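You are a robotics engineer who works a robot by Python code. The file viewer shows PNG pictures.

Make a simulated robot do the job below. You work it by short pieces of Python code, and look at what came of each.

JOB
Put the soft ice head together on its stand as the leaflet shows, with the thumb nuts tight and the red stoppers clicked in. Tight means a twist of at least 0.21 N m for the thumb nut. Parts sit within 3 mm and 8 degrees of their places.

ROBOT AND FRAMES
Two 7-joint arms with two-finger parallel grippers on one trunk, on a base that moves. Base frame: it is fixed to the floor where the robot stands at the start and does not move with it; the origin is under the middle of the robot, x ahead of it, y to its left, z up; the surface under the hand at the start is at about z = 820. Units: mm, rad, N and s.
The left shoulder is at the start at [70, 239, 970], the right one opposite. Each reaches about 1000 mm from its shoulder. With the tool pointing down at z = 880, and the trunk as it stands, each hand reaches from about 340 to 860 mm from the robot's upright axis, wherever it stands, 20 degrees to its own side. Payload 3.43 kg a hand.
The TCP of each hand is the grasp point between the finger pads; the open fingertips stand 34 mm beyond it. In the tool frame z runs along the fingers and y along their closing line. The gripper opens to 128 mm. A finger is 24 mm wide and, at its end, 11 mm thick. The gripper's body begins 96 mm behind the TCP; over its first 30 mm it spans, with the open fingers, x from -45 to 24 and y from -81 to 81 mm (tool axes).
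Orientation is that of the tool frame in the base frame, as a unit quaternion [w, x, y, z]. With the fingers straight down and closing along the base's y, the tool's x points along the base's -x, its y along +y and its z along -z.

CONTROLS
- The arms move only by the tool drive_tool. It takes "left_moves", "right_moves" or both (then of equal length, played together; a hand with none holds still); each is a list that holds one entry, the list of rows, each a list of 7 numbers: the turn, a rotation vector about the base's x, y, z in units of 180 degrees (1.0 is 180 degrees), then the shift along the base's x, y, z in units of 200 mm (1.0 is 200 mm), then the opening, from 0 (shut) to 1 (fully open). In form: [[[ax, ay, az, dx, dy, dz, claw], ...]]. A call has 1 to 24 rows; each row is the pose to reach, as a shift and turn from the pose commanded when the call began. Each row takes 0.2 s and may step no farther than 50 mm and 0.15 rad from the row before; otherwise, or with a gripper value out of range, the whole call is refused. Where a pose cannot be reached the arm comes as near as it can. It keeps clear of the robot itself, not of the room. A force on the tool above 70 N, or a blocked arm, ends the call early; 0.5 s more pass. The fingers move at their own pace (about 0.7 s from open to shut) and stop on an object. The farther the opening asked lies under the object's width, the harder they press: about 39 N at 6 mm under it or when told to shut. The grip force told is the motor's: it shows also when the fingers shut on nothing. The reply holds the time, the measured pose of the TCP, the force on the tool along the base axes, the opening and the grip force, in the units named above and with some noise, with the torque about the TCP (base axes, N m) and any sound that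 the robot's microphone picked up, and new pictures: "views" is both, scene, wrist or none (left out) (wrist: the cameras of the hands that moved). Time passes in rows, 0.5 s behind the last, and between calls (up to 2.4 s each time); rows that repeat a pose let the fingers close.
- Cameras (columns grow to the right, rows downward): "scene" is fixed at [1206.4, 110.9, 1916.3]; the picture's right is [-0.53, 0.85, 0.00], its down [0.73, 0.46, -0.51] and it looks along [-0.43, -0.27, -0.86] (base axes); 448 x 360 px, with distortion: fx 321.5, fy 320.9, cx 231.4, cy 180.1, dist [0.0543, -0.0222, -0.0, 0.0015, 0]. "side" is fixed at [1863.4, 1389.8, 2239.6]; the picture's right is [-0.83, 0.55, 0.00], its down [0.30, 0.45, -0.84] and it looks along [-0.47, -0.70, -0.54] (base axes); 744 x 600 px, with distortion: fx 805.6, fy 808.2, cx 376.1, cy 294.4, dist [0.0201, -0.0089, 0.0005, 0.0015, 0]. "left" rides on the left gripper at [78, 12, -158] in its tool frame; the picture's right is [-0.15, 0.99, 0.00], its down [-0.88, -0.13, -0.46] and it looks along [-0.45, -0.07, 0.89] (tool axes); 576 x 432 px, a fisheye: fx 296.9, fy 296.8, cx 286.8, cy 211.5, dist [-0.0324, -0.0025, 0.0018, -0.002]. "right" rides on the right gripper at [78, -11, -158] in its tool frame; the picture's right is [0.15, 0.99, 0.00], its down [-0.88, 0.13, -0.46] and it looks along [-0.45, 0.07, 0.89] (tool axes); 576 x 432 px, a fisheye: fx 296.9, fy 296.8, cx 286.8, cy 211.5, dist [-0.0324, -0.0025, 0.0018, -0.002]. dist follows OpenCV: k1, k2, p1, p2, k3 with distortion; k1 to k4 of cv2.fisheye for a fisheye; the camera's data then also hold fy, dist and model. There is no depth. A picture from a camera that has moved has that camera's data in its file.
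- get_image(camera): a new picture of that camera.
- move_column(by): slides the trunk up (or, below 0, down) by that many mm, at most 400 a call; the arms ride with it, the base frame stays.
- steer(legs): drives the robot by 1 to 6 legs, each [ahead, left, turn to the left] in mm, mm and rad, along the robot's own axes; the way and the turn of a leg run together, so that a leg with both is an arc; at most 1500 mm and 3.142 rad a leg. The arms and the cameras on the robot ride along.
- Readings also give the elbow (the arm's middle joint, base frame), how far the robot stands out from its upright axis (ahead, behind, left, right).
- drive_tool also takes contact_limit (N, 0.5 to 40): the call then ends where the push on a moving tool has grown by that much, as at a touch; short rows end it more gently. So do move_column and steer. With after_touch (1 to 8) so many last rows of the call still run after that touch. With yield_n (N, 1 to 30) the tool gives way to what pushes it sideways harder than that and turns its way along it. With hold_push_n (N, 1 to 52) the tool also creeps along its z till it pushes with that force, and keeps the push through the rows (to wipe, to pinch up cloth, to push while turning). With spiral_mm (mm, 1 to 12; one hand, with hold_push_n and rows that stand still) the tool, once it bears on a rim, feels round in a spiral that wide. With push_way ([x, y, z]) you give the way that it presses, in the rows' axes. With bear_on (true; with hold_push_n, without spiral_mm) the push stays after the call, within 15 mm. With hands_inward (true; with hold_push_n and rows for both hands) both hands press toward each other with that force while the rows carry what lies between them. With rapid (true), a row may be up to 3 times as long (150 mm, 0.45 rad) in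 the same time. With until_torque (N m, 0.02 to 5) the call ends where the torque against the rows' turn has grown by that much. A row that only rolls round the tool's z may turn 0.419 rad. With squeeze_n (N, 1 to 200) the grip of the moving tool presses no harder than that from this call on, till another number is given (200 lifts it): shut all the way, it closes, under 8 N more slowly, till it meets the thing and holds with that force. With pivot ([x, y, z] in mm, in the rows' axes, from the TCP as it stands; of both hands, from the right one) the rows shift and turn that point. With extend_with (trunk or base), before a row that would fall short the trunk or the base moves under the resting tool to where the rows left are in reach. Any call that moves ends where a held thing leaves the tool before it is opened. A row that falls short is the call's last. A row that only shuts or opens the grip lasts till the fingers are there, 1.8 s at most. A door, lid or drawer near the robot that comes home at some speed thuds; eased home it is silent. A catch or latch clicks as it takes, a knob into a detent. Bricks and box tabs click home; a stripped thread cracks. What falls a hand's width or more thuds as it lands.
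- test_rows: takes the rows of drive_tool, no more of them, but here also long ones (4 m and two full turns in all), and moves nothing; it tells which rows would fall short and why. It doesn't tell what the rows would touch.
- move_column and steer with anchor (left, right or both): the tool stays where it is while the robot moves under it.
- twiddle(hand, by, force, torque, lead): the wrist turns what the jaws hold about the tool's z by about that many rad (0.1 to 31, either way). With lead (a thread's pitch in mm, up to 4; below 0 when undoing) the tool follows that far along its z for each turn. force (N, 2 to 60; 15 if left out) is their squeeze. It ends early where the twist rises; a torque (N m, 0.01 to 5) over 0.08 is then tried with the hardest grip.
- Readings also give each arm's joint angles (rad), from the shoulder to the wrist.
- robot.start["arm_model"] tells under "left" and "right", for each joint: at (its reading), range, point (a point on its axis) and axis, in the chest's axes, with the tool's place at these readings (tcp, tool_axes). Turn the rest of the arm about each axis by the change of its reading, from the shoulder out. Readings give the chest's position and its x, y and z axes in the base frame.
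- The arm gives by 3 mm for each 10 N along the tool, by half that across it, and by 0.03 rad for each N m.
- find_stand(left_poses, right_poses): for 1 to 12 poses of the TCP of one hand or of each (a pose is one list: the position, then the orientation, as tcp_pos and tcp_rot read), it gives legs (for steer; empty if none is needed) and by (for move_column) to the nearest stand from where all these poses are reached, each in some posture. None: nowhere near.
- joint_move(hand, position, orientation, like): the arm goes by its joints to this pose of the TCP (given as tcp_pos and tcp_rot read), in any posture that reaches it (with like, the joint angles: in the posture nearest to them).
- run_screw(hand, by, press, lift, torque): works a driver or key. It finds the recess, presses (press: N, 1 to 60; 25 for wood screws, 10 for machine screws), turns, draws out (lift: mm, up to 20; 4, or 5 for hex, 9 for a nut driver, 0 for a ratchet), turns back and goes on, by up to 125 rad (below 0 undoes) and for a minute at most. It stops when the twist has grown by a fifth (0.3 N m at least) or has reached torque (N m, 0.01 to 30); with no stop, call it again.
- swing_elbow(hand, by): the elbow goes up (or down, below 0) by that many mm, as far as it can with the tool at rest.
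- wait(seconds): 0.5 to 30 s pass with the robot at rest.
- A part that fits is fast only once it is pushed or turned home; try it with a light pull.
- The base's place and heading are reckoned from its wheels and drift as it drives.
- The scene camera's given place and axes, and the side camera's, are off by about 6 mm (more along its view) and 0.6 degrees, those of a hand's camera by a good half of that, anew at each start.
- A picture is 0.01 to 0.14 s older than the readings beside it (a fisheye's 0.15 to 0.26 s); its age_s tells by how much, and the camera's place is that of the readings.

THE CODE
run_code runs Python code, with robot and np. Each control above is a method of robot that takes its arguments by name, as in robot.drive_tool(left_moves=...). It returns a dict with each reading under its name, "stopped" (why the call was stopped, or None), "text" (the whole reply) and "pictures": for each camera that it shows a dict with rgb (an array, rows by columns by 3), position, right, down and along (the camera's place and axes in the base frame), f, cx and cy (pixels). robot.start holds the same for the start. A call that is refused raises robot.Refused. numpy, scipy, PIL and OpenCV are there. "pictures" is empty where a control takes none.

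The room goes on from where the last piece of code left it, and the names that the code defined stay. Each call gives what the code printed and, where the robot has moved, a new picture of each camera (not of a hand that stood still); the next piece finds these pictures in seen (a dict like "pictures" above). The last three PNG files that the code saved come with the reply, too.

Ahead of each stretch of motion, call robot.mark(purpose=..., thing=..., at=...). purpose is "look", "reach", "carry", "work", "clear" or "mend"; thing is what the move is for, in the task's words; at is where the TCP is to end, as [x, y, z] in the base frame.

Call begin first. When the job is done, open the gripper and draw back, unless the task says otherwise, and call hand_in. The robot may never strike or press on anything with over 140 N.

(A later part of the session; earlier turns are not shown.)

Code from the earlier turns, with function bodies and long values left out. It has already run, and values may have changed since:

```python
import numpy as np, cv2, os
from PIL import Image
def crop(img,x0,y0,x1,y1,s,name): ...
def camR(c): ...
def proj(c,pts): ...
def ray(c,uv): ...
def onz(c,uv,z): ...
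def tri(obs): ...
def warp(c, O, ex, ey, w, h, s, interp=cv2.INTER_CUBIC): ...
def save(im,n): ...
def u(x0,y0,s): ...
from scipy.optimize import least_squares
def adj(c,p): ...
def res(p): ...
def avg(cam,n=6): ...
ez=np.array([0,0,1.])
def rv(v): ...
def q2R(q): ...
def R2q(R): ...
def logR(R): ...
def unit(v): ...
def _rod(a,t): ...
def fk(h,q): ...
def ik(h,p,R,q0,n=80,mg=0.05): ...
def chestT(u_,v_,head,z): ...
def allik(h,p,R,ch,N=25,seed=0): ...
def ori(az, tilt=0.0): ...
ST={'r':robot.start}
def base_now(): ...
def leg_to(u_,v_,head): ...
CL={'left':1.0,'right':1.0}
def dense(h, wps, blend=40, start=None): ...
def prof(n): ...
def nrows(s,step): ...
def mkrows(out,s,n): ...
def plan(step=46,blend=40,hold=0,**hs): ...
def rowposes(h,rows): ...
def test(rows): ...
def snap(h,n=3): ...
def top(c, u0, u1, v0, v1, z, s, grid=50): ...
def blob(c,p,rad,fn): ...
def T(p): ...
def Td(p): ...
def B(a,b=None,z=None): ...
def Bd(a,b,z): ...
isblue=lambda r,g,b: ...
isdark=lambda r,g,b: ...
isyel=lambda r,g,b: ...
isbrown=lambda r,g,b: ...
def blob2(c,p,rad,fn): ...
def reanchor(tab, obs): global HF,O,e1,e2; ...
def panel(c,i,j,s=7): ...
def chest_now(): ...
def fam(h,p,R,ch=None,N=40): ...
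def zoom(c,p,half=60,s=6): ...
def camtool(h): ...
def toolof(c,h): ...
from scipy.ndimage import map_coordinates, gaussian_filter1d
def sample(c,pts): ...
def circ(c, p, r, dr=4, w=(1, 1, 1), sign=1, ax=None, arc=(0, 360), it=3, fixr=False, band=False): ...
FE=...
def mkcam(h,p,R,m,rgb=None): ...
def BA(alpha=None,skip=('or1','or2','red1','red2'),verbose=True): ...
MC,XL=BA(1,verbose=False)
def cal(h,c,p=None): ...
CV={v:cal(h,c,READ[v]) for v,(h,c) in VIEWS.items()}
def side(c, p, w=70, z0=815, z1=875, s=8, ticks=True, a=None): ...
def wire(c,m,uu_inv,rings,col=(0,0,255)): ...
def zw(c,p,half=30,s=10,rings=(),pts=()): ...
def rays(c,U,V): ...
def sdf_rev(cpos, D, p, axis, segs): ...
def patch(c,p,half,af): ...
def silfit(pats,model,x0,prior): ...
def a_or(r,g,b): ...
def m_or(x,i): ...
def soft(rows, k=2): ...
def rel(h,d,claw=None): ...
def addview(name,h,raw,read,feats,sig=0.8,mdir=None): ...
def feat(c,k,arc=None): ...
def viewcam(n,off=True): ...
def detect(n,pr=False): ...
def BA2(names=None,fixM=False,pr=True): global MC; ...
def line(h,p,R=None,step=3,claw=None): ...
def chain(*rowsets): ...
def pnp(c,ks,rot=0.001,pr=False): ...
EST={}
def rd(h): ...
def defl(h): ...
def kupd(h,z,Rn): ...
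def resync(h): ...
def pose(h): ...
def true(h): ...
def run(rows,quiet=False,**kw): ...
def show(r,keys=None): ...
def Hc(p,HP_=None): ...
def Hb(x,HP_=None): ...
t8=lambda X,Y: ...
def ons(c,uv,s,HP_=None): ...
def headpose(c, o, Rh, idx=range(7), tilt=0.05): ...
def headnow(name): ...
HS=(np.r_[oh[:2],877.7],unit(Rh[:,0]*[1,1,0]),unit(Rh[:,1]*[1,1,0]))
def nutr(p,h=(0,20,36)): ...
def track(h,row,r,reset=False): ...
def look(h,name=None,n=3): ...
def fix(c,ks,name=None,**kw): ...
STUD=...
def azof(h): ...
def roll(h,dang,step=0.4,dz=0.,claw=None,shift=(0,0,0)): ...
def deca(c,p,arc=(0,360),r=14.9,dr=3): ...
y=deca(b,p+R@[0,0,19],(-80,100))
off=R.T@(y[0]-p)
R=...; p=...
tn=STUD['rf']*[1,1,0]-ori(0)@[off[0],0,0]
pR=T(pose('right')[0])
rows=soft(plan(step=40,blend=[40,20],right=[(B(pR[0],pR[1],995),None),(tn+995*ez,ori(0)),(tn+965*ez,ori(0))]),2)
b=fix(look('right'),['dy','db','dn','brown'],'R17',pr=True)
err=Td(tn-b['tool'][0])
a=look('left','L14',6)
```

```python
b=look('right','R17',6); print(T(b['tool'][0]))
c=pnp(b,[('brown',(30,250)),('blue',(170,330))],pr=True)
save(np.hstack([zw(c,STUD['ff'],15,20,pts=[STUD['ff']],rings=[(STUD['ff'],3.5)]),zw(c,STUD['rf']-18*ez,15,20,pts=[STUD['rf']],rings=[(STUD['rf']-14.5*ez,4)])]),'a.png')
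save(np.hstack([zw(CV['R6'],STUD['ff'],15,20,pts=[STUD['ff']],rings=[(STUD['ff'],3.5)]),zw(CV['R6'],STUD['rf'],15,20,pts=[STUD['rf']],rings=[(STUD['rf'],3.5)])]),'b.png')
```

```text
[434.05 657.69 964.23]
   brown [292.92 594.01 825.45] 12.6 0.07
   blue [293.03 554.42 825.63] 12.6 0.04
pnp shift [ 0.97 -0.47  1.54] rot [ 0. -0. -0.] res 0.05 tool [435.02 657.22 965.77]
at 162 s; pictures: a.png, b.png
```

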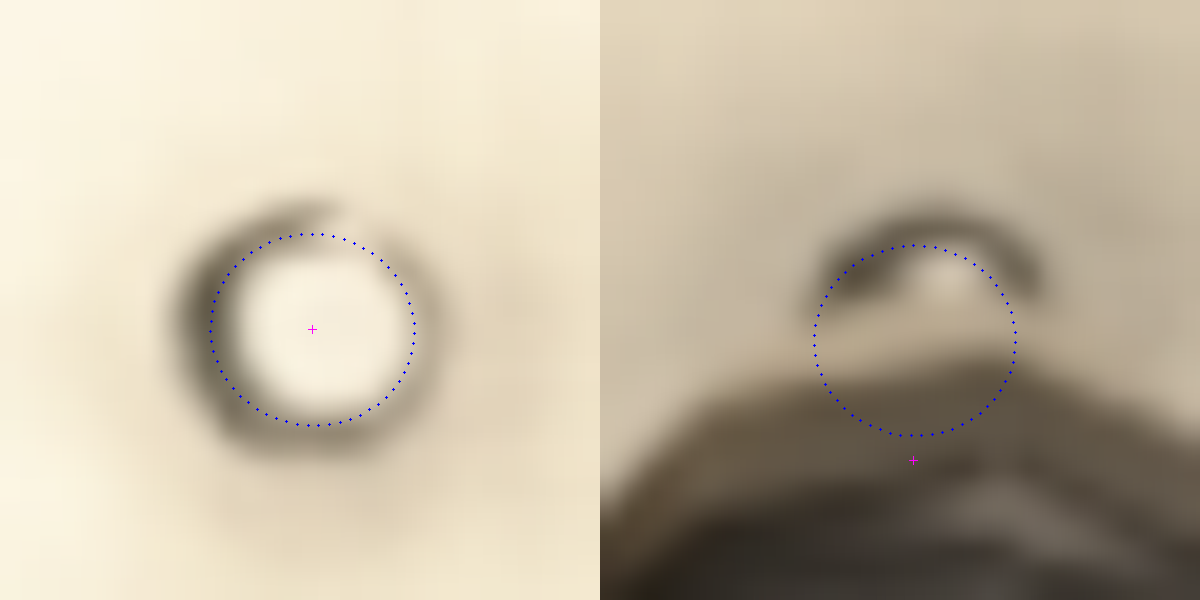

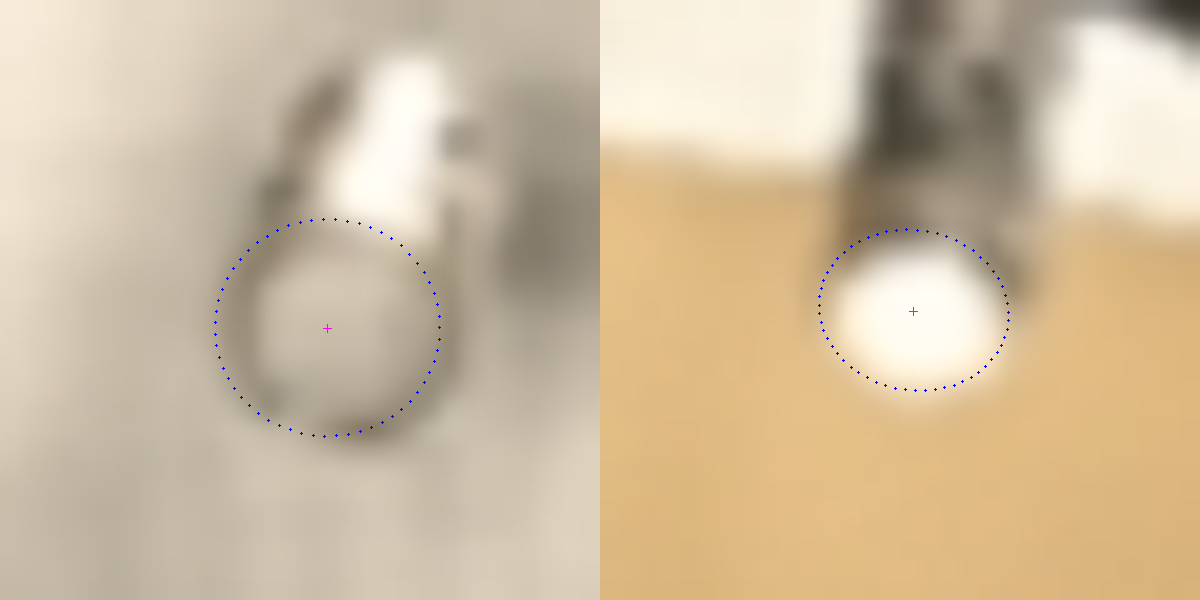

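```python
r=run({'right':[rel('right',(-1.6,1.1,-k)) for k in (1.5,3.5,5.5,8,11,14,17,19,20.5,22,23.5)]},contact_limit=6)
c=pnp(look('right'),[('brown',(30,250)),('blue',(170,330))])
def headtilt(a=None):
    a=a or look('left'); a=dict(CV['L14'],rgb=a['rgb'])
    x=[T(feat(a,'dy')[0])[0],T(circ(a,B(395.5,358.5,825),16,dr=3,w=(0,1,0))[0])[0]]; print('yellow dot shift',round(x[0]-x[1]-(363.1-394.5),2),'(-3.2 is the full tilt)')
headtilt()
```

```text
t 164.0 stopped: stopped in row 6 (right hand): the force on the tool changed by as much as was asked; the commanded pose now lies on the row's line, as far along as the tool got
right: T=[430.9 660.7 959.3] F=[-0.7 -0.9  0.8] M=[ 0.01 -0.   -0.01] w=30.6 g=39.0 q=[1.302, 0.625, -1.347, 1.733, 1.36, -1.667, -0.496] el=[ 154.  467. 1173.]
["stopped in row 6 (right hand): the force on the tool changed by as much as was asked; the commanded pose now lies on the row's line, as far along as the tool got"]
  est {'right': [430.9, 660.7, 959.3]}
pnp shift [ 0.4  -0.23 -0.26] rot [-0.  0. -0.] res 0.02 tool [431.61 660.47 959.26]
yellow dot shift -3.2 (-3.2 is the full tilt)
at 164 s; pictures: scene, right, side
```

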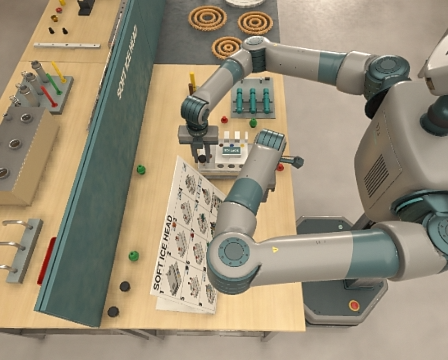

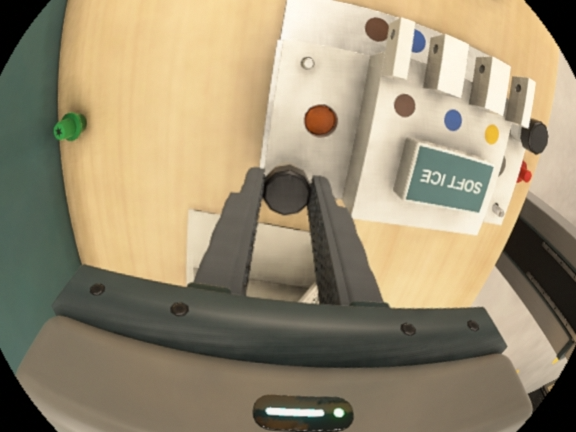

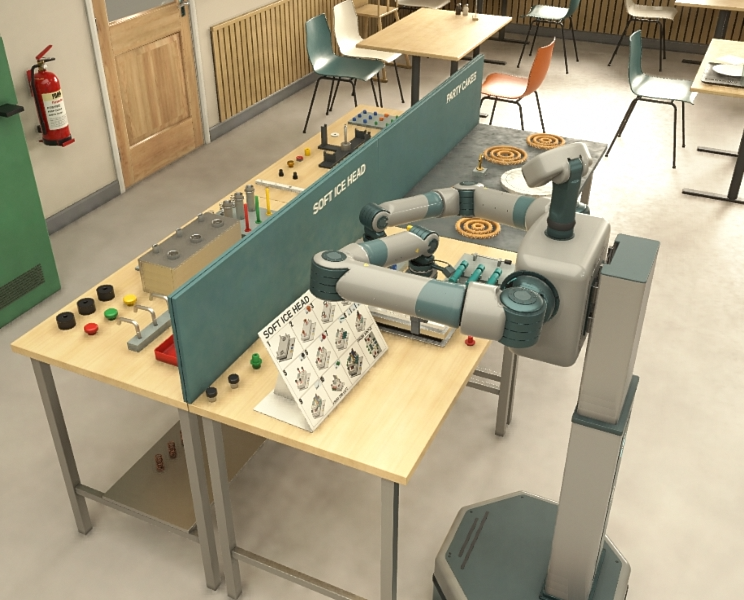

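```python
r=run({'right':[rel('right',(1.65,-2.1,-k)) for k in (-0.5,0.5,2,4,7,10,12,13.5,15,16.5,18)]},contact_limit=7)
c=pnp(look('right'),[('brown',(30,250)),('blue',(170,330))]); headtilt()
```

```text
t 166.7 stopped: stopped in row 11 (right hand): the force on the tool changed by as much as was asked; the commanded pose now lies on the row's line, as far along as the tool got
right: T=[431.  658.3 946.1] F=[-0.1  0.3  0.1] M=[0.03 0.04 0.01] w=30.6 g=38.8 q=[1.281, 0.625, -1.354, 1.737, 1.339, -1.649, -0.494] el=[ 151.  467. 1164.]
["stopped in row 11 (right hand): the force on the tool changed by as much as was asked; the commanded pose now lies on the row's line, as far along as the tool got"]
  est {'right': [431.0, 658.3, 946.1]}
pnp shift [ 1.25 -0.11  0.11] rot [-0.  0. -0.] res 0.04 tool [432.58 658.29 946.29]
yellow dot shift -2.74 (-3.2 is the full tilt)
at 167 s; pictures: scene, right, side
```

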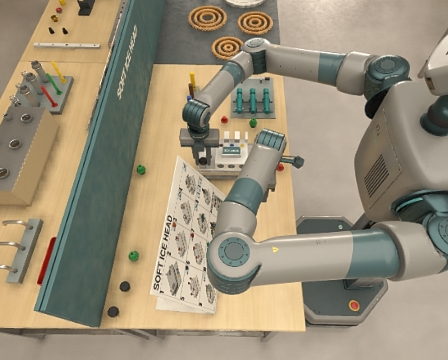

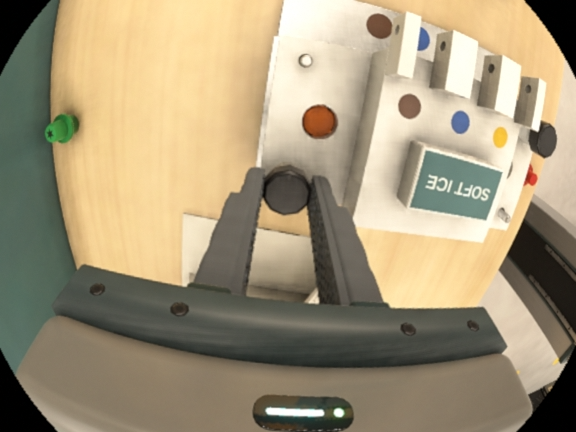

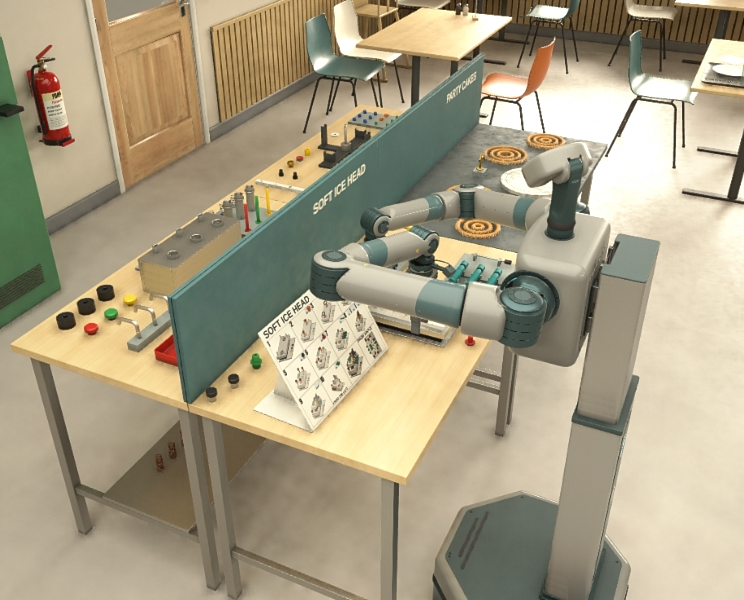

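```python
def orbit(h,dang,axp,step=0.14,dz=0.,claw=None):
    p,R=pose(h); z=R[:,2]; n=int(np.ceil(abs(dang)/step)); c=CL[h] if claw is None else claw/128; out=[]
    for i in range(1,n+1):
        a=z*dang*i/n; out.append([*map(float,a/np.pi),*map(float,(rv(a)@(p-axp)-(p-axp)+z*dz*i/n)/200),float(c)])
    return out
robot.mark(purpose='work',thing='thumb nut',at=(STUD['rf']+33.5*ez).tolist())
r=run({'right':[rel('right',(0,0,-k)) for k in (2.5,5,7,7)]})
c=pnp(look('right'),[('brown',(30,250)),('blue',(170,330))]); headtilt()
```

```text
t 167.5 stopped: None
right: T=[432.  657.8 944.9] F=[-2.2 -0.4 12.9] M=[ 0.03 -0.01  0.04] w=30.6 g=39.2 q=[1.278, 0.625, -1.354, 1.735, 1.333, -1.646, -0.496] el=[ 152.  469. 1163.]
  est {'right': [431.1, 658.2, 943.4]}
pnp shift [1.55 0.02 0.75] rot [ 0.  0. -0.] res 0.03 tool [432.82 657.94 945.51]
yellow dot shift -2.26 (-3.2 is the full tilt)
at 168 s; pictures: scene, side
```

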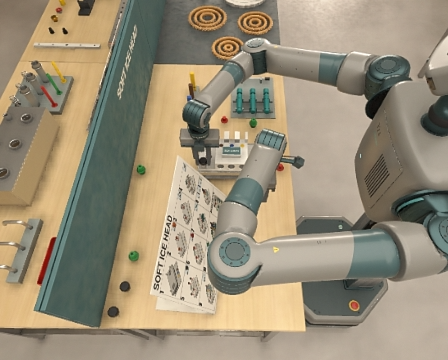

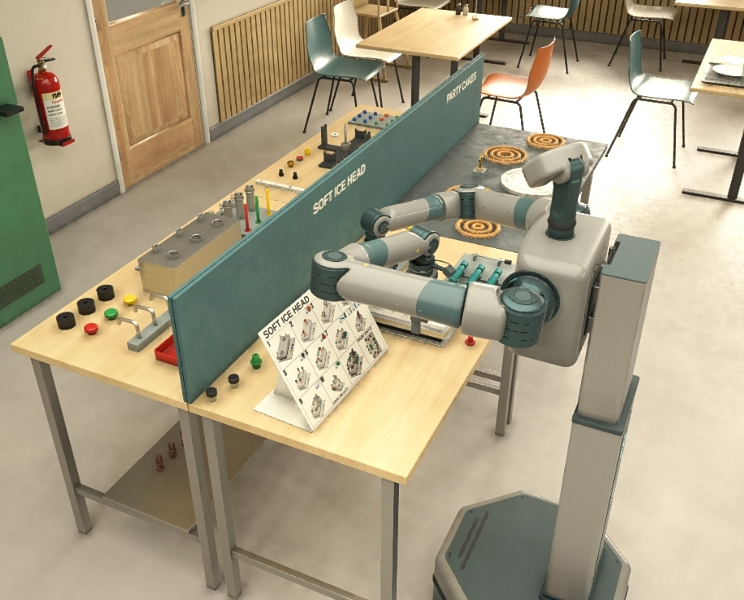

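```python
EST['right']['p']=c['tool'][0]-defl('right')
axp=pose('right')[0]+pose('right')[1]@[off[0],0,0]
rows={'right':orbit('right',np.radians(105),axp,dz=1.5)}
r=run(rows,until_torque=0.25); print(azof('right')); headtilt()
```

```text
t 170.8 stopped: None
right: T=[429.9 660.1 944.7] F=[ 2.3 -2.2 16. ] M=[ 0.12 -0.06  0.04] w=30.6 g=39.0 q=[1.162, 0.593, -1.18, 1.716, 1.253, -1.765, 1.278] el=[ 163.  456. 1130.]
  est {'right': [430.0, 660.2, 944.8]}
105.01660211135848
yellow dot shift -2.05 (-3.2 is the full tilt)
at 171 s; pictures: scene, right, side
```

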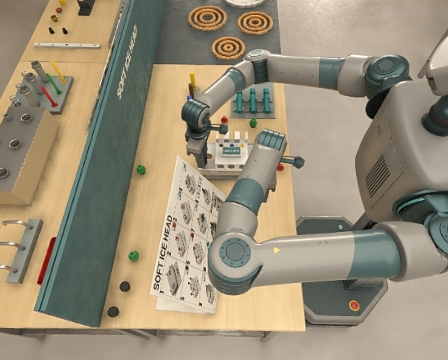

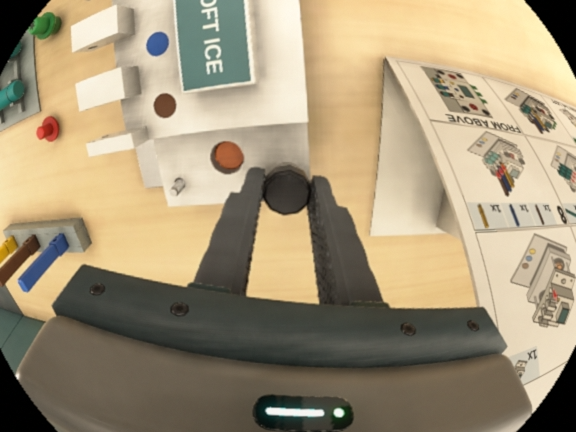

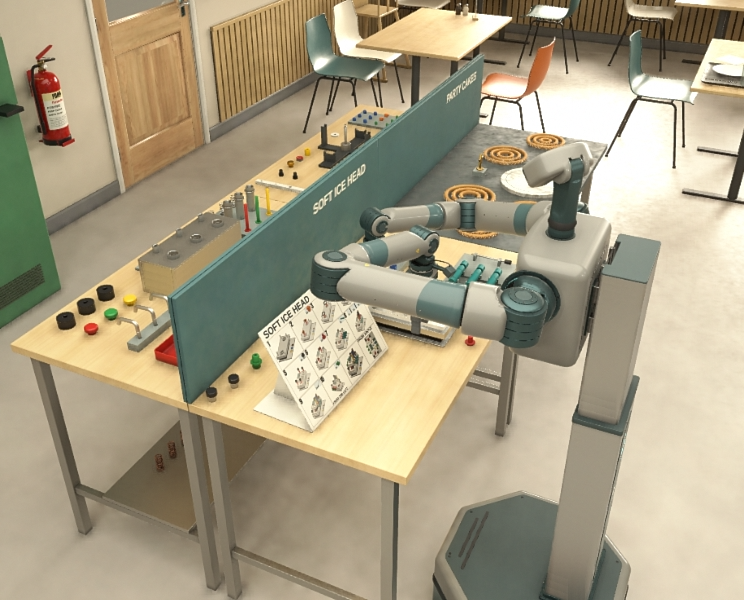

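```python
def back(h,stud,z,az_to,w=39):
    p,R=pose(h); d=T(np.r_[stud[:2],z])-T(p); c=w/128
    first=[0,0,0,*map(float,Bd(0,0,d[2])/200),c]
    rest=roll(h,np.radians(az_to-azof(h)),step=0.41,claw=w)
    rest=[x[:3]+list(map(float,Bd(*d)/200))+[c] for x in rest]
    return [first]+rest+[rest[-1][:6]+[0.]]
r=run({'right':back('right',STUD['rf']+Bd(0,-0.2,0),945,-111)},squeeze_n=25); headtilt()
b=look('right'); p,R=b['tool']; y=deca(b,p+R@[0,0,19],(-200,-20)); print(R.T@(y[0]-p),y[1:])
rows=roll('right',np.radians(216),step=0.38); rows=[x[:3]+list(map(float,Bd(0,0,-min(3.5,1.2*(i+1)))/200))+[0.] for i,x in enumerate(rows)]
r=run({'right':rows},until_torque=0.2); print(azof('right')); headtilt()
```

```text
Traceback (most recent call last):
  File "code71", line 8, in <module>
    r=run({'right':back('right',STUD['rf']+Bd(0,-0.2,0),945,-111)},squeeze_n=25); headtilt()
  File "code39", line 31, in run
    r=robot.drive_tool(**rr,**kw); done+=m; ST['r']={**ST['r'],**r}
Refused: row 2 steps farther than a row can; nothing moved
at 171 s; pictures: scene, side
```

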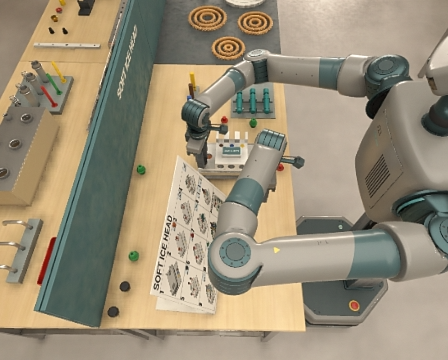

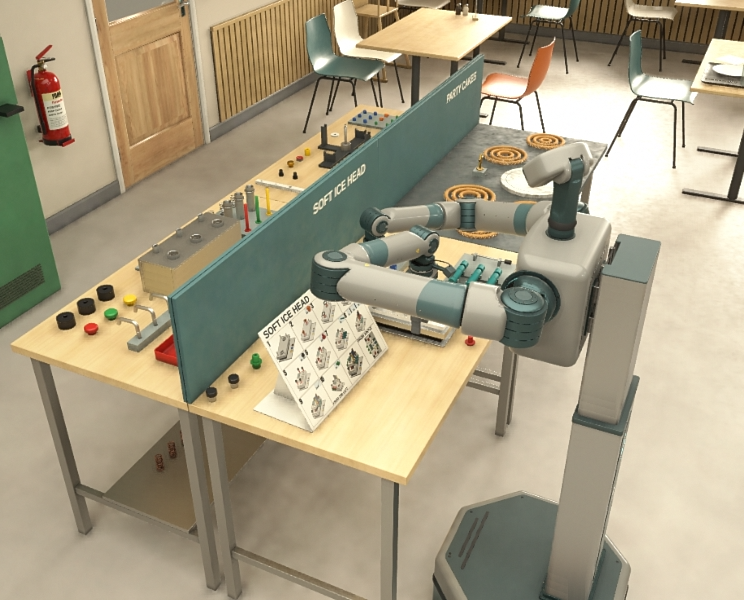

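```python
def back(h,stud,z,az_to,w=39):
    p,R=pose(h); d=T(np.r_[stud[:2],z])-T(p); c=w/128; sh=list(map(float,Bd(*d)/200))
    first=[[0,0,0,*map(float,Bd(0,0,d[2])/200),c]]
    if np.hypot(*d[:2])>1: first+=[[0,0,0,*sh,c]]
    else: first=[[0,0,0,*sh,c]]
    rest=[x[:3]+sh+[c] for x in roll(h,np.radians(az_to-azof(h)),step=0.41,claw=w)]
    return first+rest+[rest[-1][:6]+[0.]]
def fwd(h,deg,push=3.0,step=0.38):
    sh=list(map(float,Bd(0,0,-push)/200)); z=pose(h)[1][:,2]; a0=0.13; n=int(np.ceil((np.radians(deg)-a0)/step))
    return [[*map(float,z*a/np.pi),*sh,0.] for a in np.linspace(a0,np.radians(deg),n+1)]
r=run({'right':back('right',STUD['rf']+Bd(0,-0.2,0),945,-111)},squeeze_n=25); headtilt()
b=look('right'); p,R=b['tool']; y=deca(b,p+R@[0,0,19],(-200,-20)); print(R.T@(y[0]-p),y[1:])
r=run({'right':fwd('right',216,3.5)},until_torque=0.2); print(azof('right')); headtilt()
```

```text
t 174.3 stopped: None
right: T=[430.8 659.2 941.4] F=[ 0.5 -0.2 -0.3] M=[-0.02 -0.03 -0.01] w=30.9 g=22.5 q=[1.353, 0.641, -1.471, 1.731, 1.393, -1.559, -2.428] el=[ 149.  465. 1184.]
  est {'right': [430.7, 659.0, 942.3]}
yellow dot shift -2.41 (-3.2 is the full tilt)
[-1.29  0.08 18.99] (np.float64(12.382290498903037), np.float64(15.335651269445018), np.float64(0.10396608822511322))
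t 177.1 stopped: None
right: T=[430.4 658.6 940.6] F=[ 1.4 -0.9  4.5] M=[ 0.03 -0.2   0.05] w=30.9 g=22.3 q=[1.162, 0.6, -1.19, 1.728, 1.255, -1.754, 1.292] el=[ 160.  458. 1128.]
  est {'right': [430.2, 658.6, 940.3]}
104.86148701555287
yellow dot shift -2.09 (-3.2 is the full tilt)
at 177 s; pictures: scene, right, side
```

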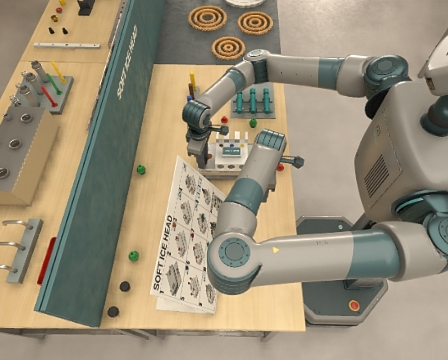

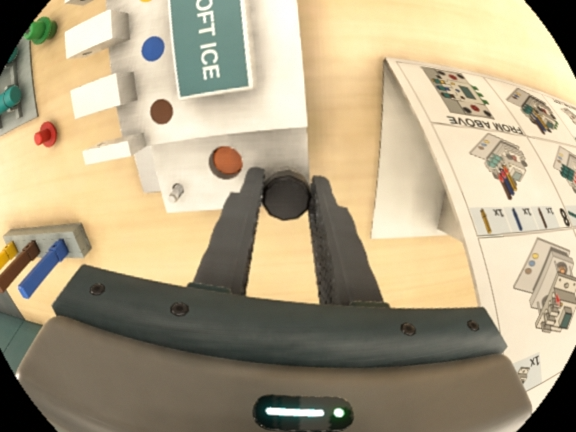

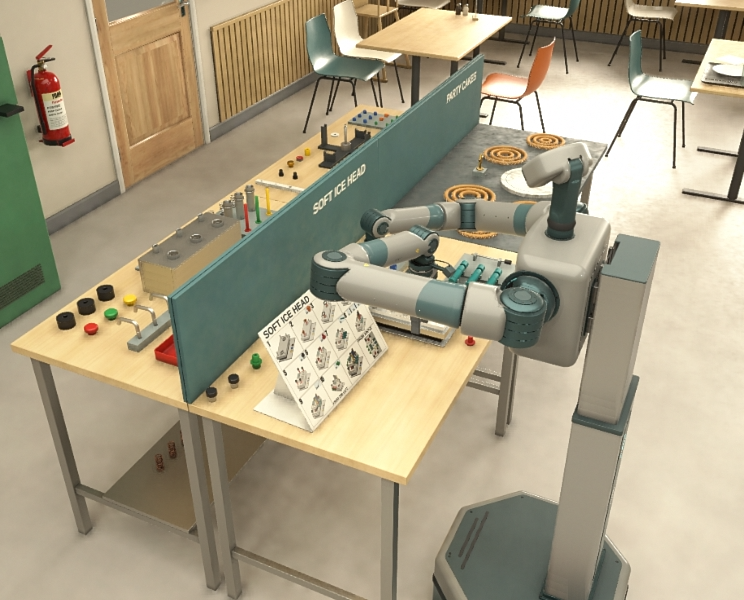

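```python
def stroke(h,stud,z,az0,deg,push=2.0,ut=0.15,sq=25,step=0.38):
    r=run({h:back(h,stud,z,az0)},squeeze_n=sq,quiet=True); t0=Td(r[h+'_ft_torque'])[2]
    r=run({h:fwd(h,deg,push,step)},until_torque=ut,quiet=True)
    print('az',round(azof(h)),'z',round(T(r[h+'_tcp_pos'])[2],1),'F',Td(r[h+'_ft_force']).round(1),'M',Td(r[h+'_ft_torque']).round(2),'w',r[h+'_gripper_width'],r['stopped']); return r
r=stroke('right',STUD['rf']+Bd(0,-0.2,0),942.5,-111,216,push=3); headtilt()
```

```text
az 105 z 941.4 F [ 0.6 -0.5  4.7] M [ 0.05 -0.33  0.05] w 30.9 None
yellow dot shift -1.66 (-3.2 is the full tilt)
at 184 s; pictures: scene, side
```

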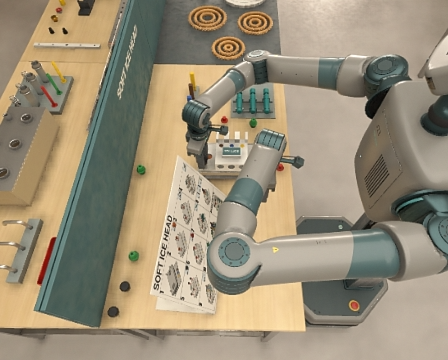

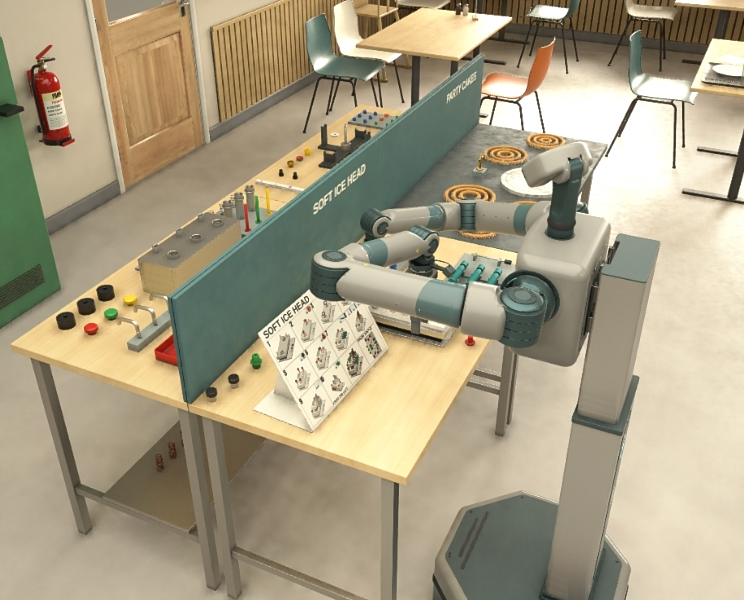

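```python
for i in range(4):
    r=stroke('right',STUD['rf']+Bd(0,-0.2,0),942.3,-111,216,push=2); headtilt()
    if r['stopped']: break
```

```text
az 105 z 940.0 F [-0.1  7.9  1.2] M [ 0.01 -0.04  0.11] w 30.9 None
yellow dot shift -1.53 (-3.2 is the full tilt)
az -16 z 941.2 F [-0.5  0.   1.2] M [-0.05 -0.05 -0.15] w 30.9 stopped in row 6 (right hand): the torque grew by the amount asked; the commanded pose is now the measured one
yellow dot shift -1.35 (-3.2 is the full tilt)
at 197 s; pictures: scene, right, side
```

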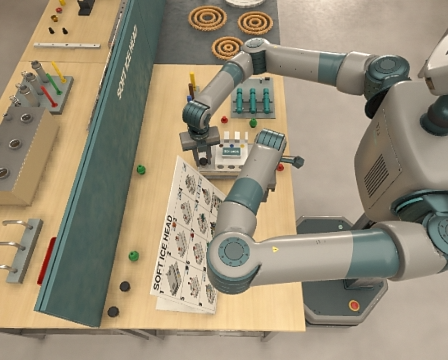

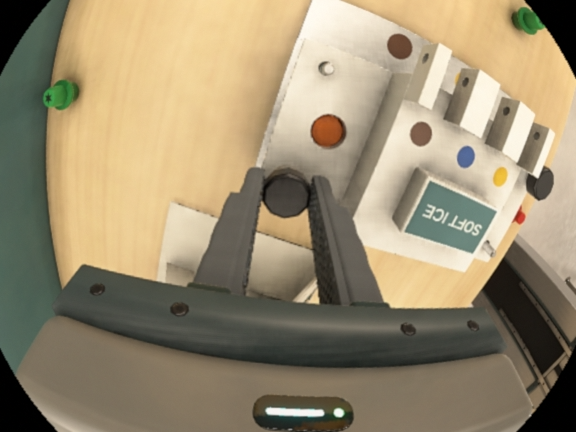

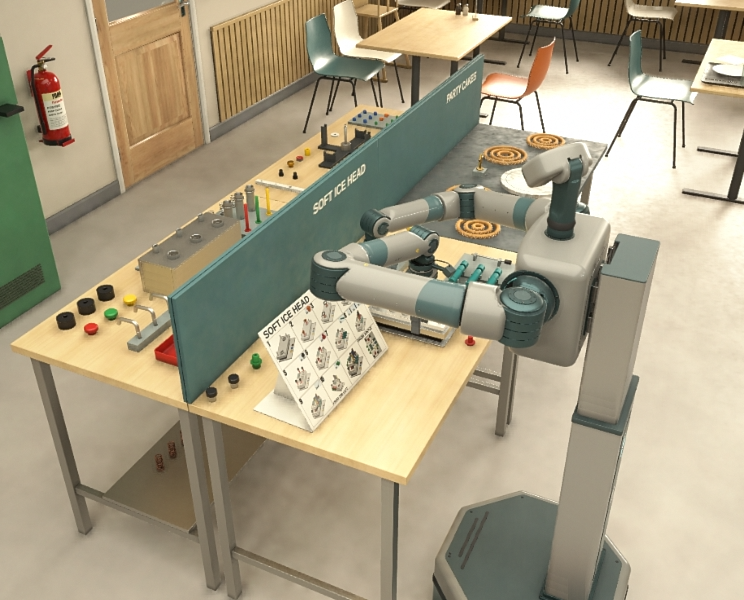

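```python
b=look('right','R18',6); a=dict(CV['L14'],rgb=snap('left',6)['rgb'])
b=pnp(b,['brown'],pr=True)
LABEL=[(2.75,32.8,68),(2.75,-32.8,68),(-32.5,32.8,68),(-32.5,-32.8,68)]
def tiltfit(obs):
    # obs: list of (camera, head point, circle radius, kwargs)
    R0_=np.array([HS[1],HS[2],ez]).T; ob=[]
    for c,X,rr,kw in obs:
        q,r_,e=circ(c,HS[0]+R0_@X,rr,**kw); ob.append(proj(c,q)); print('  ',X,Hc(q,HS).round(1),round(r_,1),round(e,2))
    f=lambda x:np.concatenate([proj(c,HS[0]+x[:3]+rv(x[3:])@R0_@X)-o for (c,X,_,_),o in zip(obs,ob)])
    s=least_squares(f,np.zeros(6),x_scale=[1,1,1,.01,.01,.01]); print('shift',Td(s.x[:3]),'rot about u,v,z (deg)',np.degrees(Td(s.x[3:])),np.abs(s.fun).max()); return s.x
A=lambda *x:np.array(x,float)
obs=[(b,A(25,-40,48),7.7,FE['dy'][2]),(b,A(25,0,48),7.7,FE['db'][2]),(b,A(25,40,48),7.7,FE['dn'][2]),(b,A(0,88.2,11.5),12.6,dict(dr=3,w=(0,0,1))),(a,A(25,-40,48),7.7,FE['dy'][2]),(a,A(0,-88.2,11.5),12.6,dict(dr=3,w=(0,0,1)))]
x=tiltfit(obs)
for z in (920,922,924):
    y=deca(a,STUD['fn']*[1,1,0]+z*ez,(110,220)); print(z,T(y[0]),y[2])
p,R=b['tool']; y=deca(b,p+R@[0,0,19],(-100,80)); print(R.T@(y[0]-p),T(y[0]),y[1:])
```

```text
brown [292.24 593.12 825.45] 11.6 0.96
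pnp shift [ 1.24 -0.04 -0.28] rot [-0.  0. -0.] res 0.0 tool [431.37 657.76 940.9 ]
   [ 25. -40.  48.] [ 25.7 -41.2  48. ] 6.8 0.38
   [25.  0. 48.] [23.2 -0.8 48. ] 8.5 0.66
   [25. 40. 48.] [22.7 38.5 48. ] 7.9 0.54
   [ 0.  88.2 11.5] [ 1.6 92.7 11.5] 12.6 0.13
   [ 25. -40.  48.] [ 26.7 -38.8  48. ] 7.6 0.06
   [  0.  -88.2  11.5] [  1.4 -87.1  11.5] 12.6 0.14
shift [-6.51  5.06  0.54] rot about u,v,z (deg) [-3.76 -8.94  1.15] 2.293600893827943
920 [344.17 449.54 920.  ] 14.689595945747213
922 [346.12 448.86 922.  ] 14.49303196035452
924 [348.17 448.23 924.  ] 14.316566462057322
[ 0.58  0.06 19.01] [430.64 657.91 921.9 ] (np.float64(0.4334337830319095), np.float64(15.267620704781335), np.float64(0.0674860218214226))
at 197 s; pictures: none, as the robot has not moved
```

```python
b=look('right','R18',6); print(T(b['tool'][0]),azof('right'),np.degrees(Td(logR(b['tool'][1]@ori(azof('right')).T))))
rings=[(XL[k],FE[k][1]) for k in ('brown','dy','db','dn')]+[(Hb((0,88.2,11.5),HS),12.6),(STUD['ff'],3.5)]
save(zw(b,B(370,590,920),130,5,rings=rings),'a.png')
crop(a['rgb'],50,130,200,310,5,'b.png')
```

```text
[430.06 657.92 941.18] -15.699172396464911 [-0.14 -0.48  0.08]
at 197 s; pictures: a.png, b.png
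```

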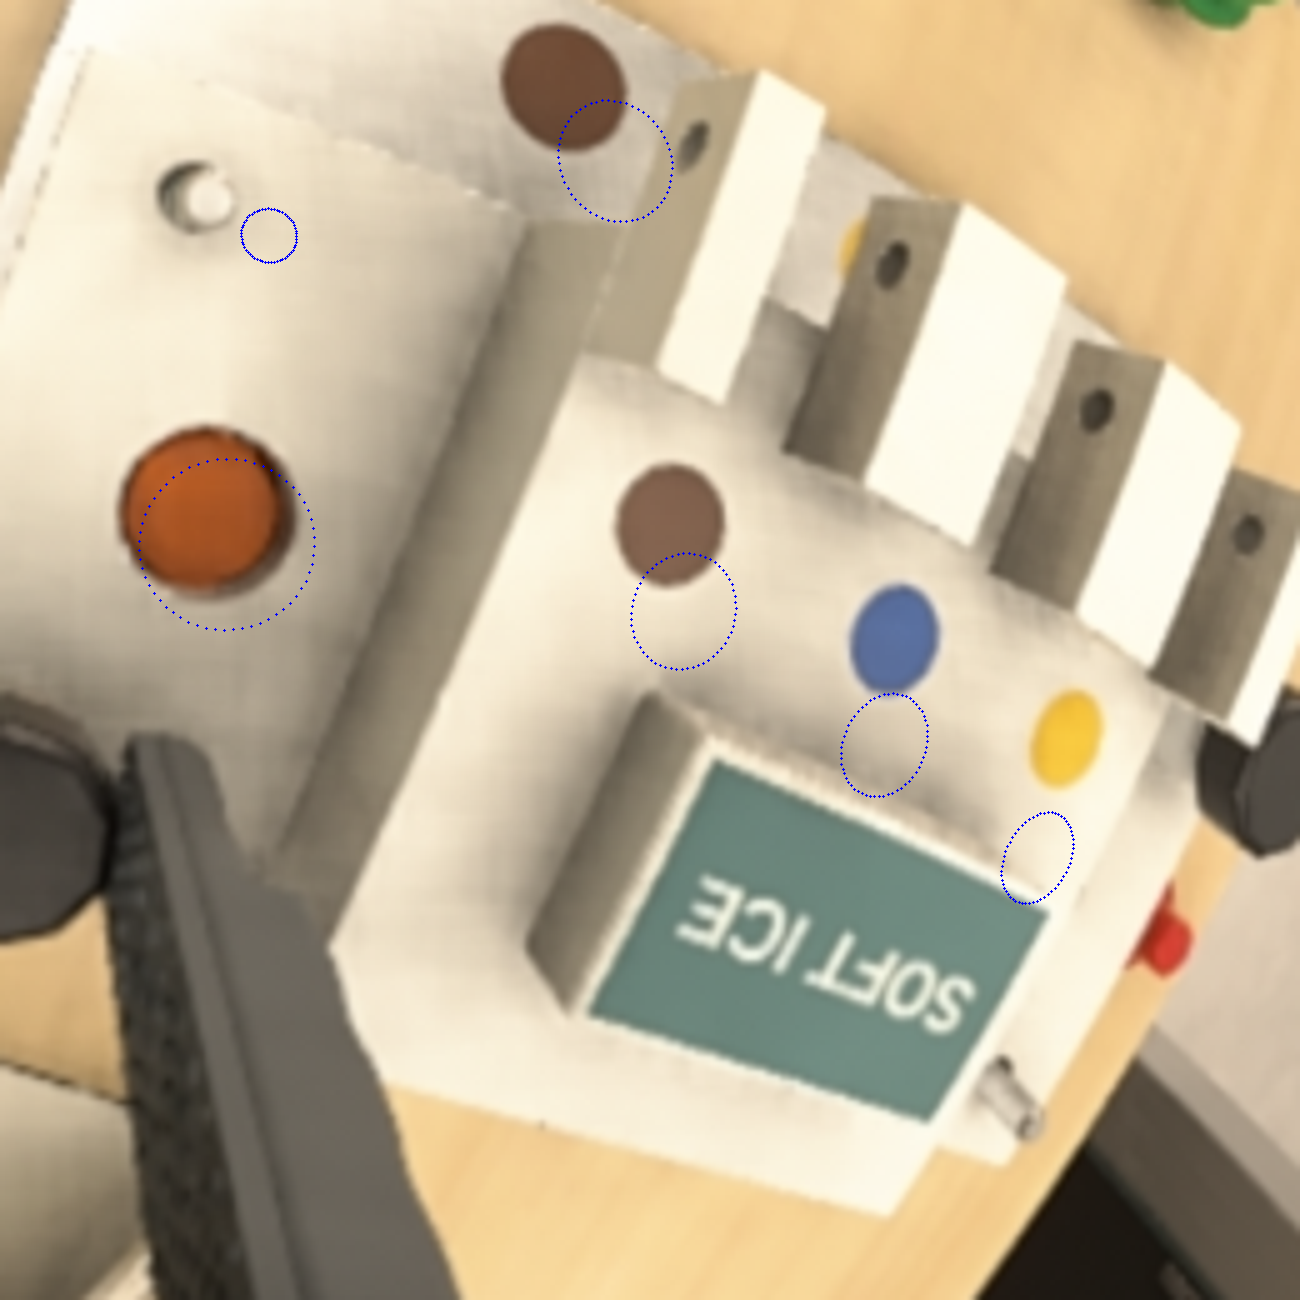

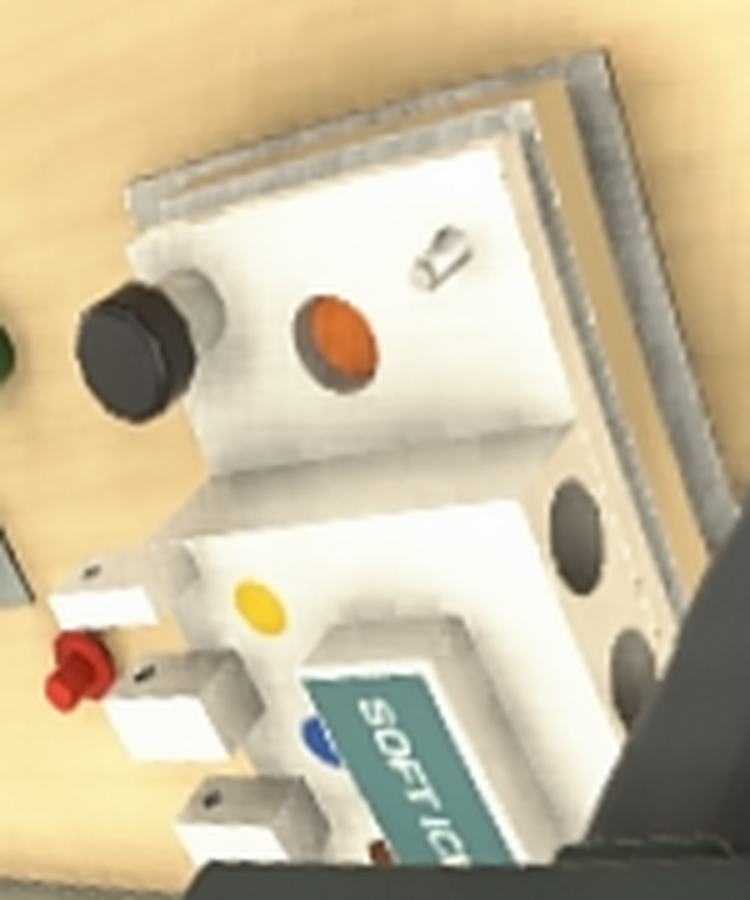

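```python
def tw(h): 
    r=ST['r']; k=[x for x in r if 'mean' in x]; return round(float(Td(r[h+'_ft_torque'])[2]),2)
for i in range(3):
    r=run({'right':roll('right',0.6,step=0.12)},until_torque=0.5 if i==0 else 0.2,squeeze_n=200,quiet=True)
    print(round(azof('right')),Td(r['right_ft_force']),Td(r['right_ft_torque']),r['stopped'],r['text'].split('\n')[-1]); headtilt()
    if r['stopped'] or tw('right')>0.3: break
```

```text
18 [0.63 2.11 0.5 ] [ 0.23 -0.    0.23] None chest axes: [[0.5568, -0.8307, -0.0046], [0.8307, 0.5568, 0.0006], [0.002, -0.0042, 1.0]]
yellow dot shift -1.22 (-3.2 is the full tilt)
52 [-0.73  2.88  0.1 ] [0.24 0.29 0.24] None chest axes: [[0.5564, -0.8309, -0.0049], [0.8309, 0.5564, 0.0013], [0.0016, -0.0048, 1.0]]
yellow dot shift -1.15 (-3.2 is the full tilt)
87 [-2.36  2.63  0.3 ] [-0.12  0.27  0.4 ] None chest axes: [[0.5566, -0.8308, -0.005], [0.8308, 0.5566, 0.0012], [0.0018, -0.0048, 1.0]]
yellow dot shift -1.12 (-3.2 is the full tilt)
at 202 s; pictures: scene, right, side
```

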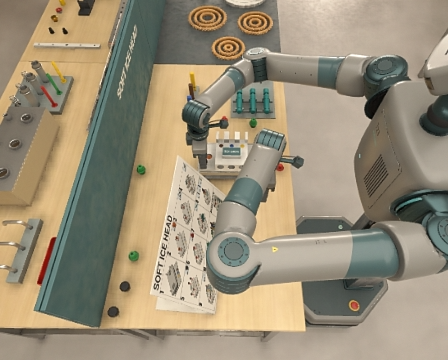

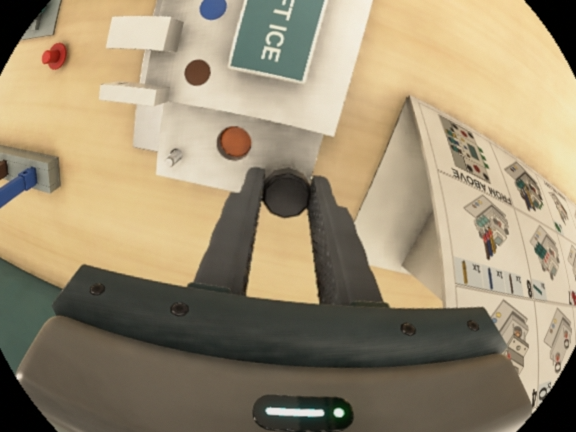

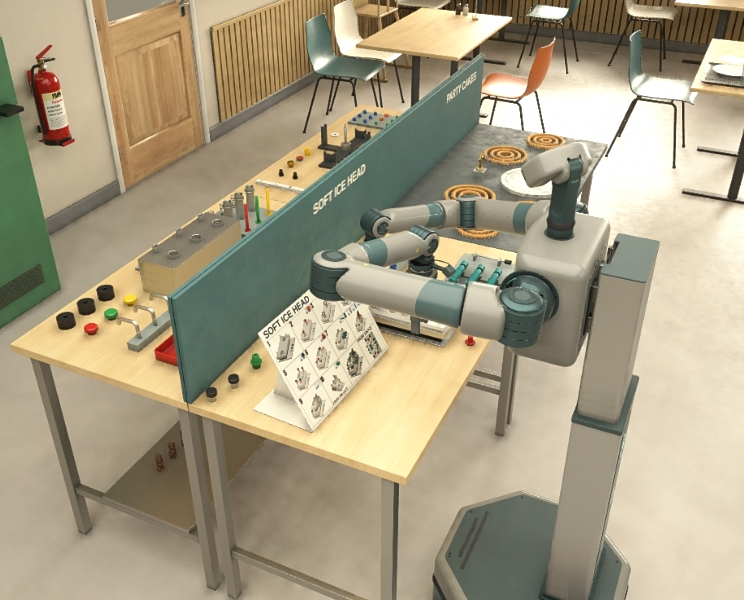

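```python
b=look('right','R19',6); a=dict(CV['L14'],rgb=snap('left',6)['rgb'])
rings=[(XL[k],FE[k][1]) for k in ('db','dn')]+[(Hb((0,88.2,11.5),HS),12.6),(STUD['ff'],3.5),(B(148.5,588,825),16),(STUD['rf']+15*ez,14.5)]
save(zw(b,B(330,620,920),150,4,rings=rings),'a.png')
# the same corners in the resting left camera, before the nuts and now
g0=cv2.cvtColor(CV['L13']['rgb'],cv2.COLOR_RGB2GRAY).astype(np.float32); g1=cv2.cvtColor(a['rgb'],cv2.COLOR_RGB2GRAY).astype(np.float32)
def flow(g0,g1,uv,hw=6):
    from scipy.ndimage import gaussian_filter
    G0,G1=gaussian_filter(g0,.7),gaussian_filter(g1,.7); I,J=np.meshgrid(np.arange(-hw,hw+1),np.arange(-hw,hw+1)); t=map_coordinates(G0,[uv[1]+J,uv[0]+I],order=3)
    f=lambda x:(map_coordinates(G1,[uv[1]+J+x[1],uv[0]+I+x[0]],order=3)*x[2]+x[3]-t).ravel()
    return least_squares(f,[0,0,1,0],diff_step=None,method='lm',x_scale=[1,1,.1,10]).x[:2]
HX=[A(25,-40,48),A(0,-88.2,11.5),A(-59,-40,30),A(-59,0,30),A(-32.5,-32.8,68),A(2.7,-32.8,68),A(69.5,-60,59),A(-59,-126,11.5),A(69.5,-29.5,59)]
def headmove(a):
    g1=cv2.cvtColor(a['rgb'],cv2.COLOR_RGB2GRAY).astype(np.float32); c=CV['L14']; R0_=np.array([HS[1],HS[2],ez]).T
    ref=np.mean([flow(g0,g1,proj(c,q),8) for q in (B(395.5,358.5,830),B(452,424,825))],0)
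    uv=[proj(c,HS[0]+R0_@X) for X in HX]; d=[flow(g0,g1,q)-ref for q in uv]
    f=lambda x:np.r_[np.concatenate([proj(c,HS[0]+x[:3]+rv(x[3:])@R0_@X)-q-dd for X,q,dd in zip(HX,uv,d)])/.1,x[:2]/.7,x[2]/1.5,x[3:]/.03]
    s=least_squares(f,np.zeros(6),x_scale=[1,1,1,.01,.01,.01],loss='soft_l1'); print('ref',ref,'shift',Td(s.x[:3]),'rot about u,v,z',np.degrees(Td(s.x[3:])),'res',np.abs(s.fun[:-6]*.1).round(1).max())
headmove(CV['L14']); headmove(a)
```

```text
ref [-0.02 -0.02] shift [-0.21 -0.02 -0.35] rot about u,v,z [0.12 0.39 0.25] res 3.2
ref [-0.   -0.01] shift [ 0.04 -0.03 -0.02] rot about u,v,z [0.03 0.13 0.09] res 0.5
at 202 s; pictures: a.png
```

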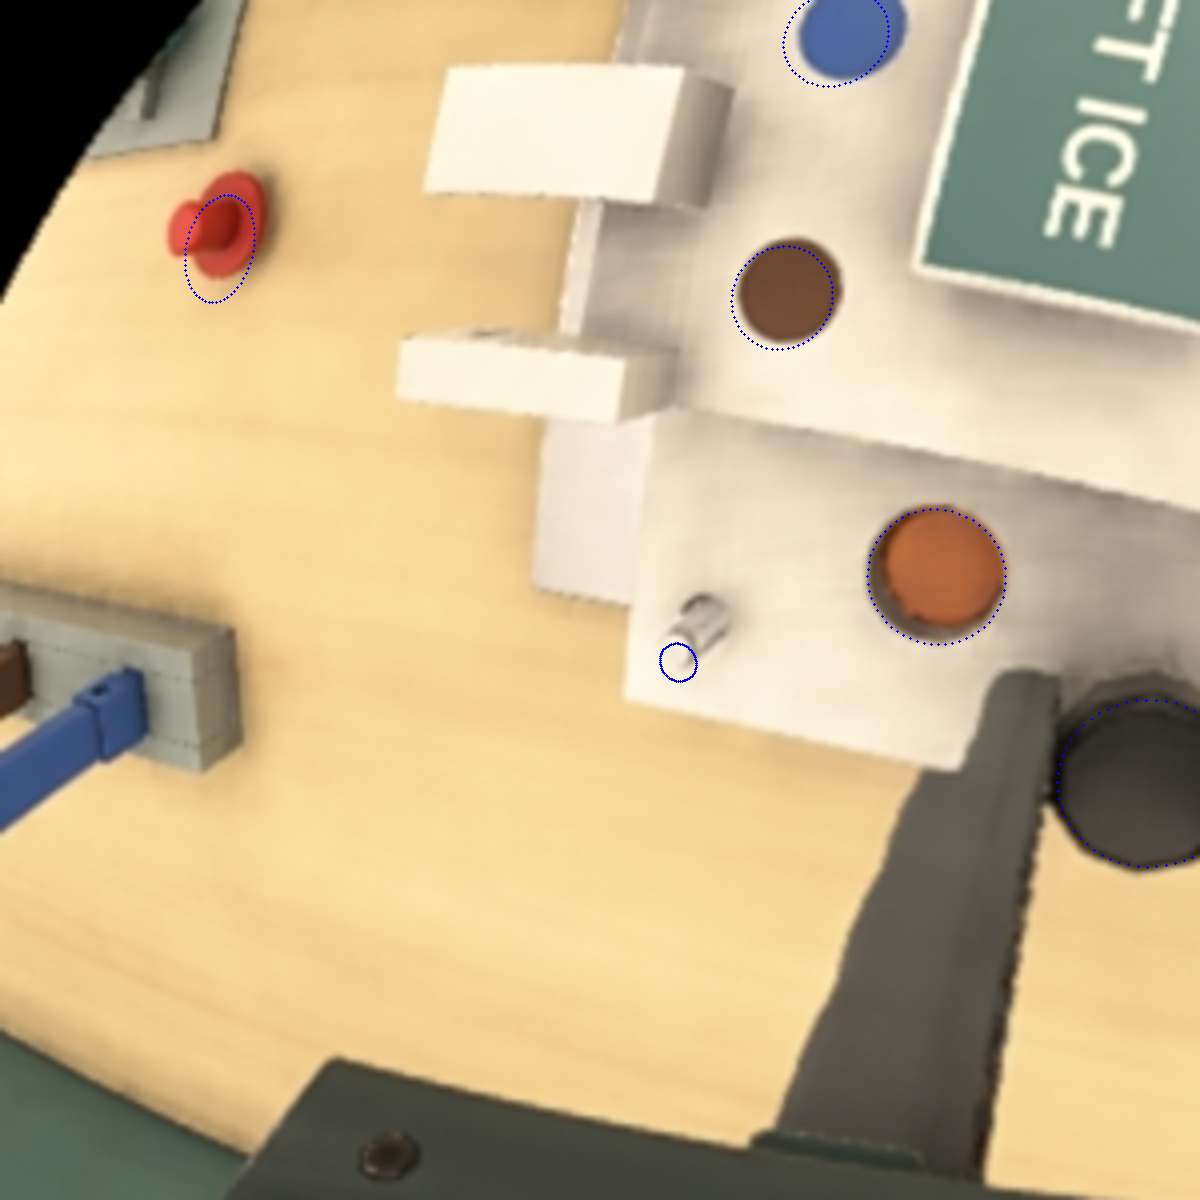

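```python
def flow(g0,g1,uv,hw=6,rng=6):
    x,y=np.round(uv).astype(int); s=10
    up=lambda g,h_:cv2.resize(g[y-h_:y+h_+1,x-h_:x+h_+1],None,fx=s,fy=s,interpolation=cv2.INTER_CUBIC)
    m=cv2.matchTemplate(up(g1,hw+rng),up(g0,hw),cv2.TM_CCOEFF_NORMED); j,i=np.unravel_index(m.argmax(),m.shape); return np.array([i,j])/s-rng
headmove(CV['L14']); headmove(a)
```

```text
ref [-0.1  -0.15] shift [-0.02  0.83  2.44] rot about u,v,z [-0.78  3.74  0.06] res 1.0
ref [-0.05 -0.2 ] shift [-0.72  0.57  0.23] rot about u,v,z [-0.39  0.42  0.22] res 1.0
at 202 s; pictures: none, as the robot has not moved
```

```python
r=run({'right':roll('right',0.2,step=0.07)},until_torque=0.15,quiet=True)
print(round(azof('right')),Td(r['right_ft_force']),Td(r['right_ft_torque']),r['stopped'],r['text'].split('\n')[-1]); print(r['right_joint angles'])
```

```text
98 [-1.64  0.47  0.5 ] [-0.03  0.3   0.4 ] None chest axes: [[0.5565, -0.8308, -0.0046], [0.8308, 0.5565, 0.0011], [0.0016, -0.0044, 1.0]]
[1.169, 0.6, -1.197, 1.73, 1.26, -1.751, 1.171]
at 203 s; pictures: scene, right, side
```

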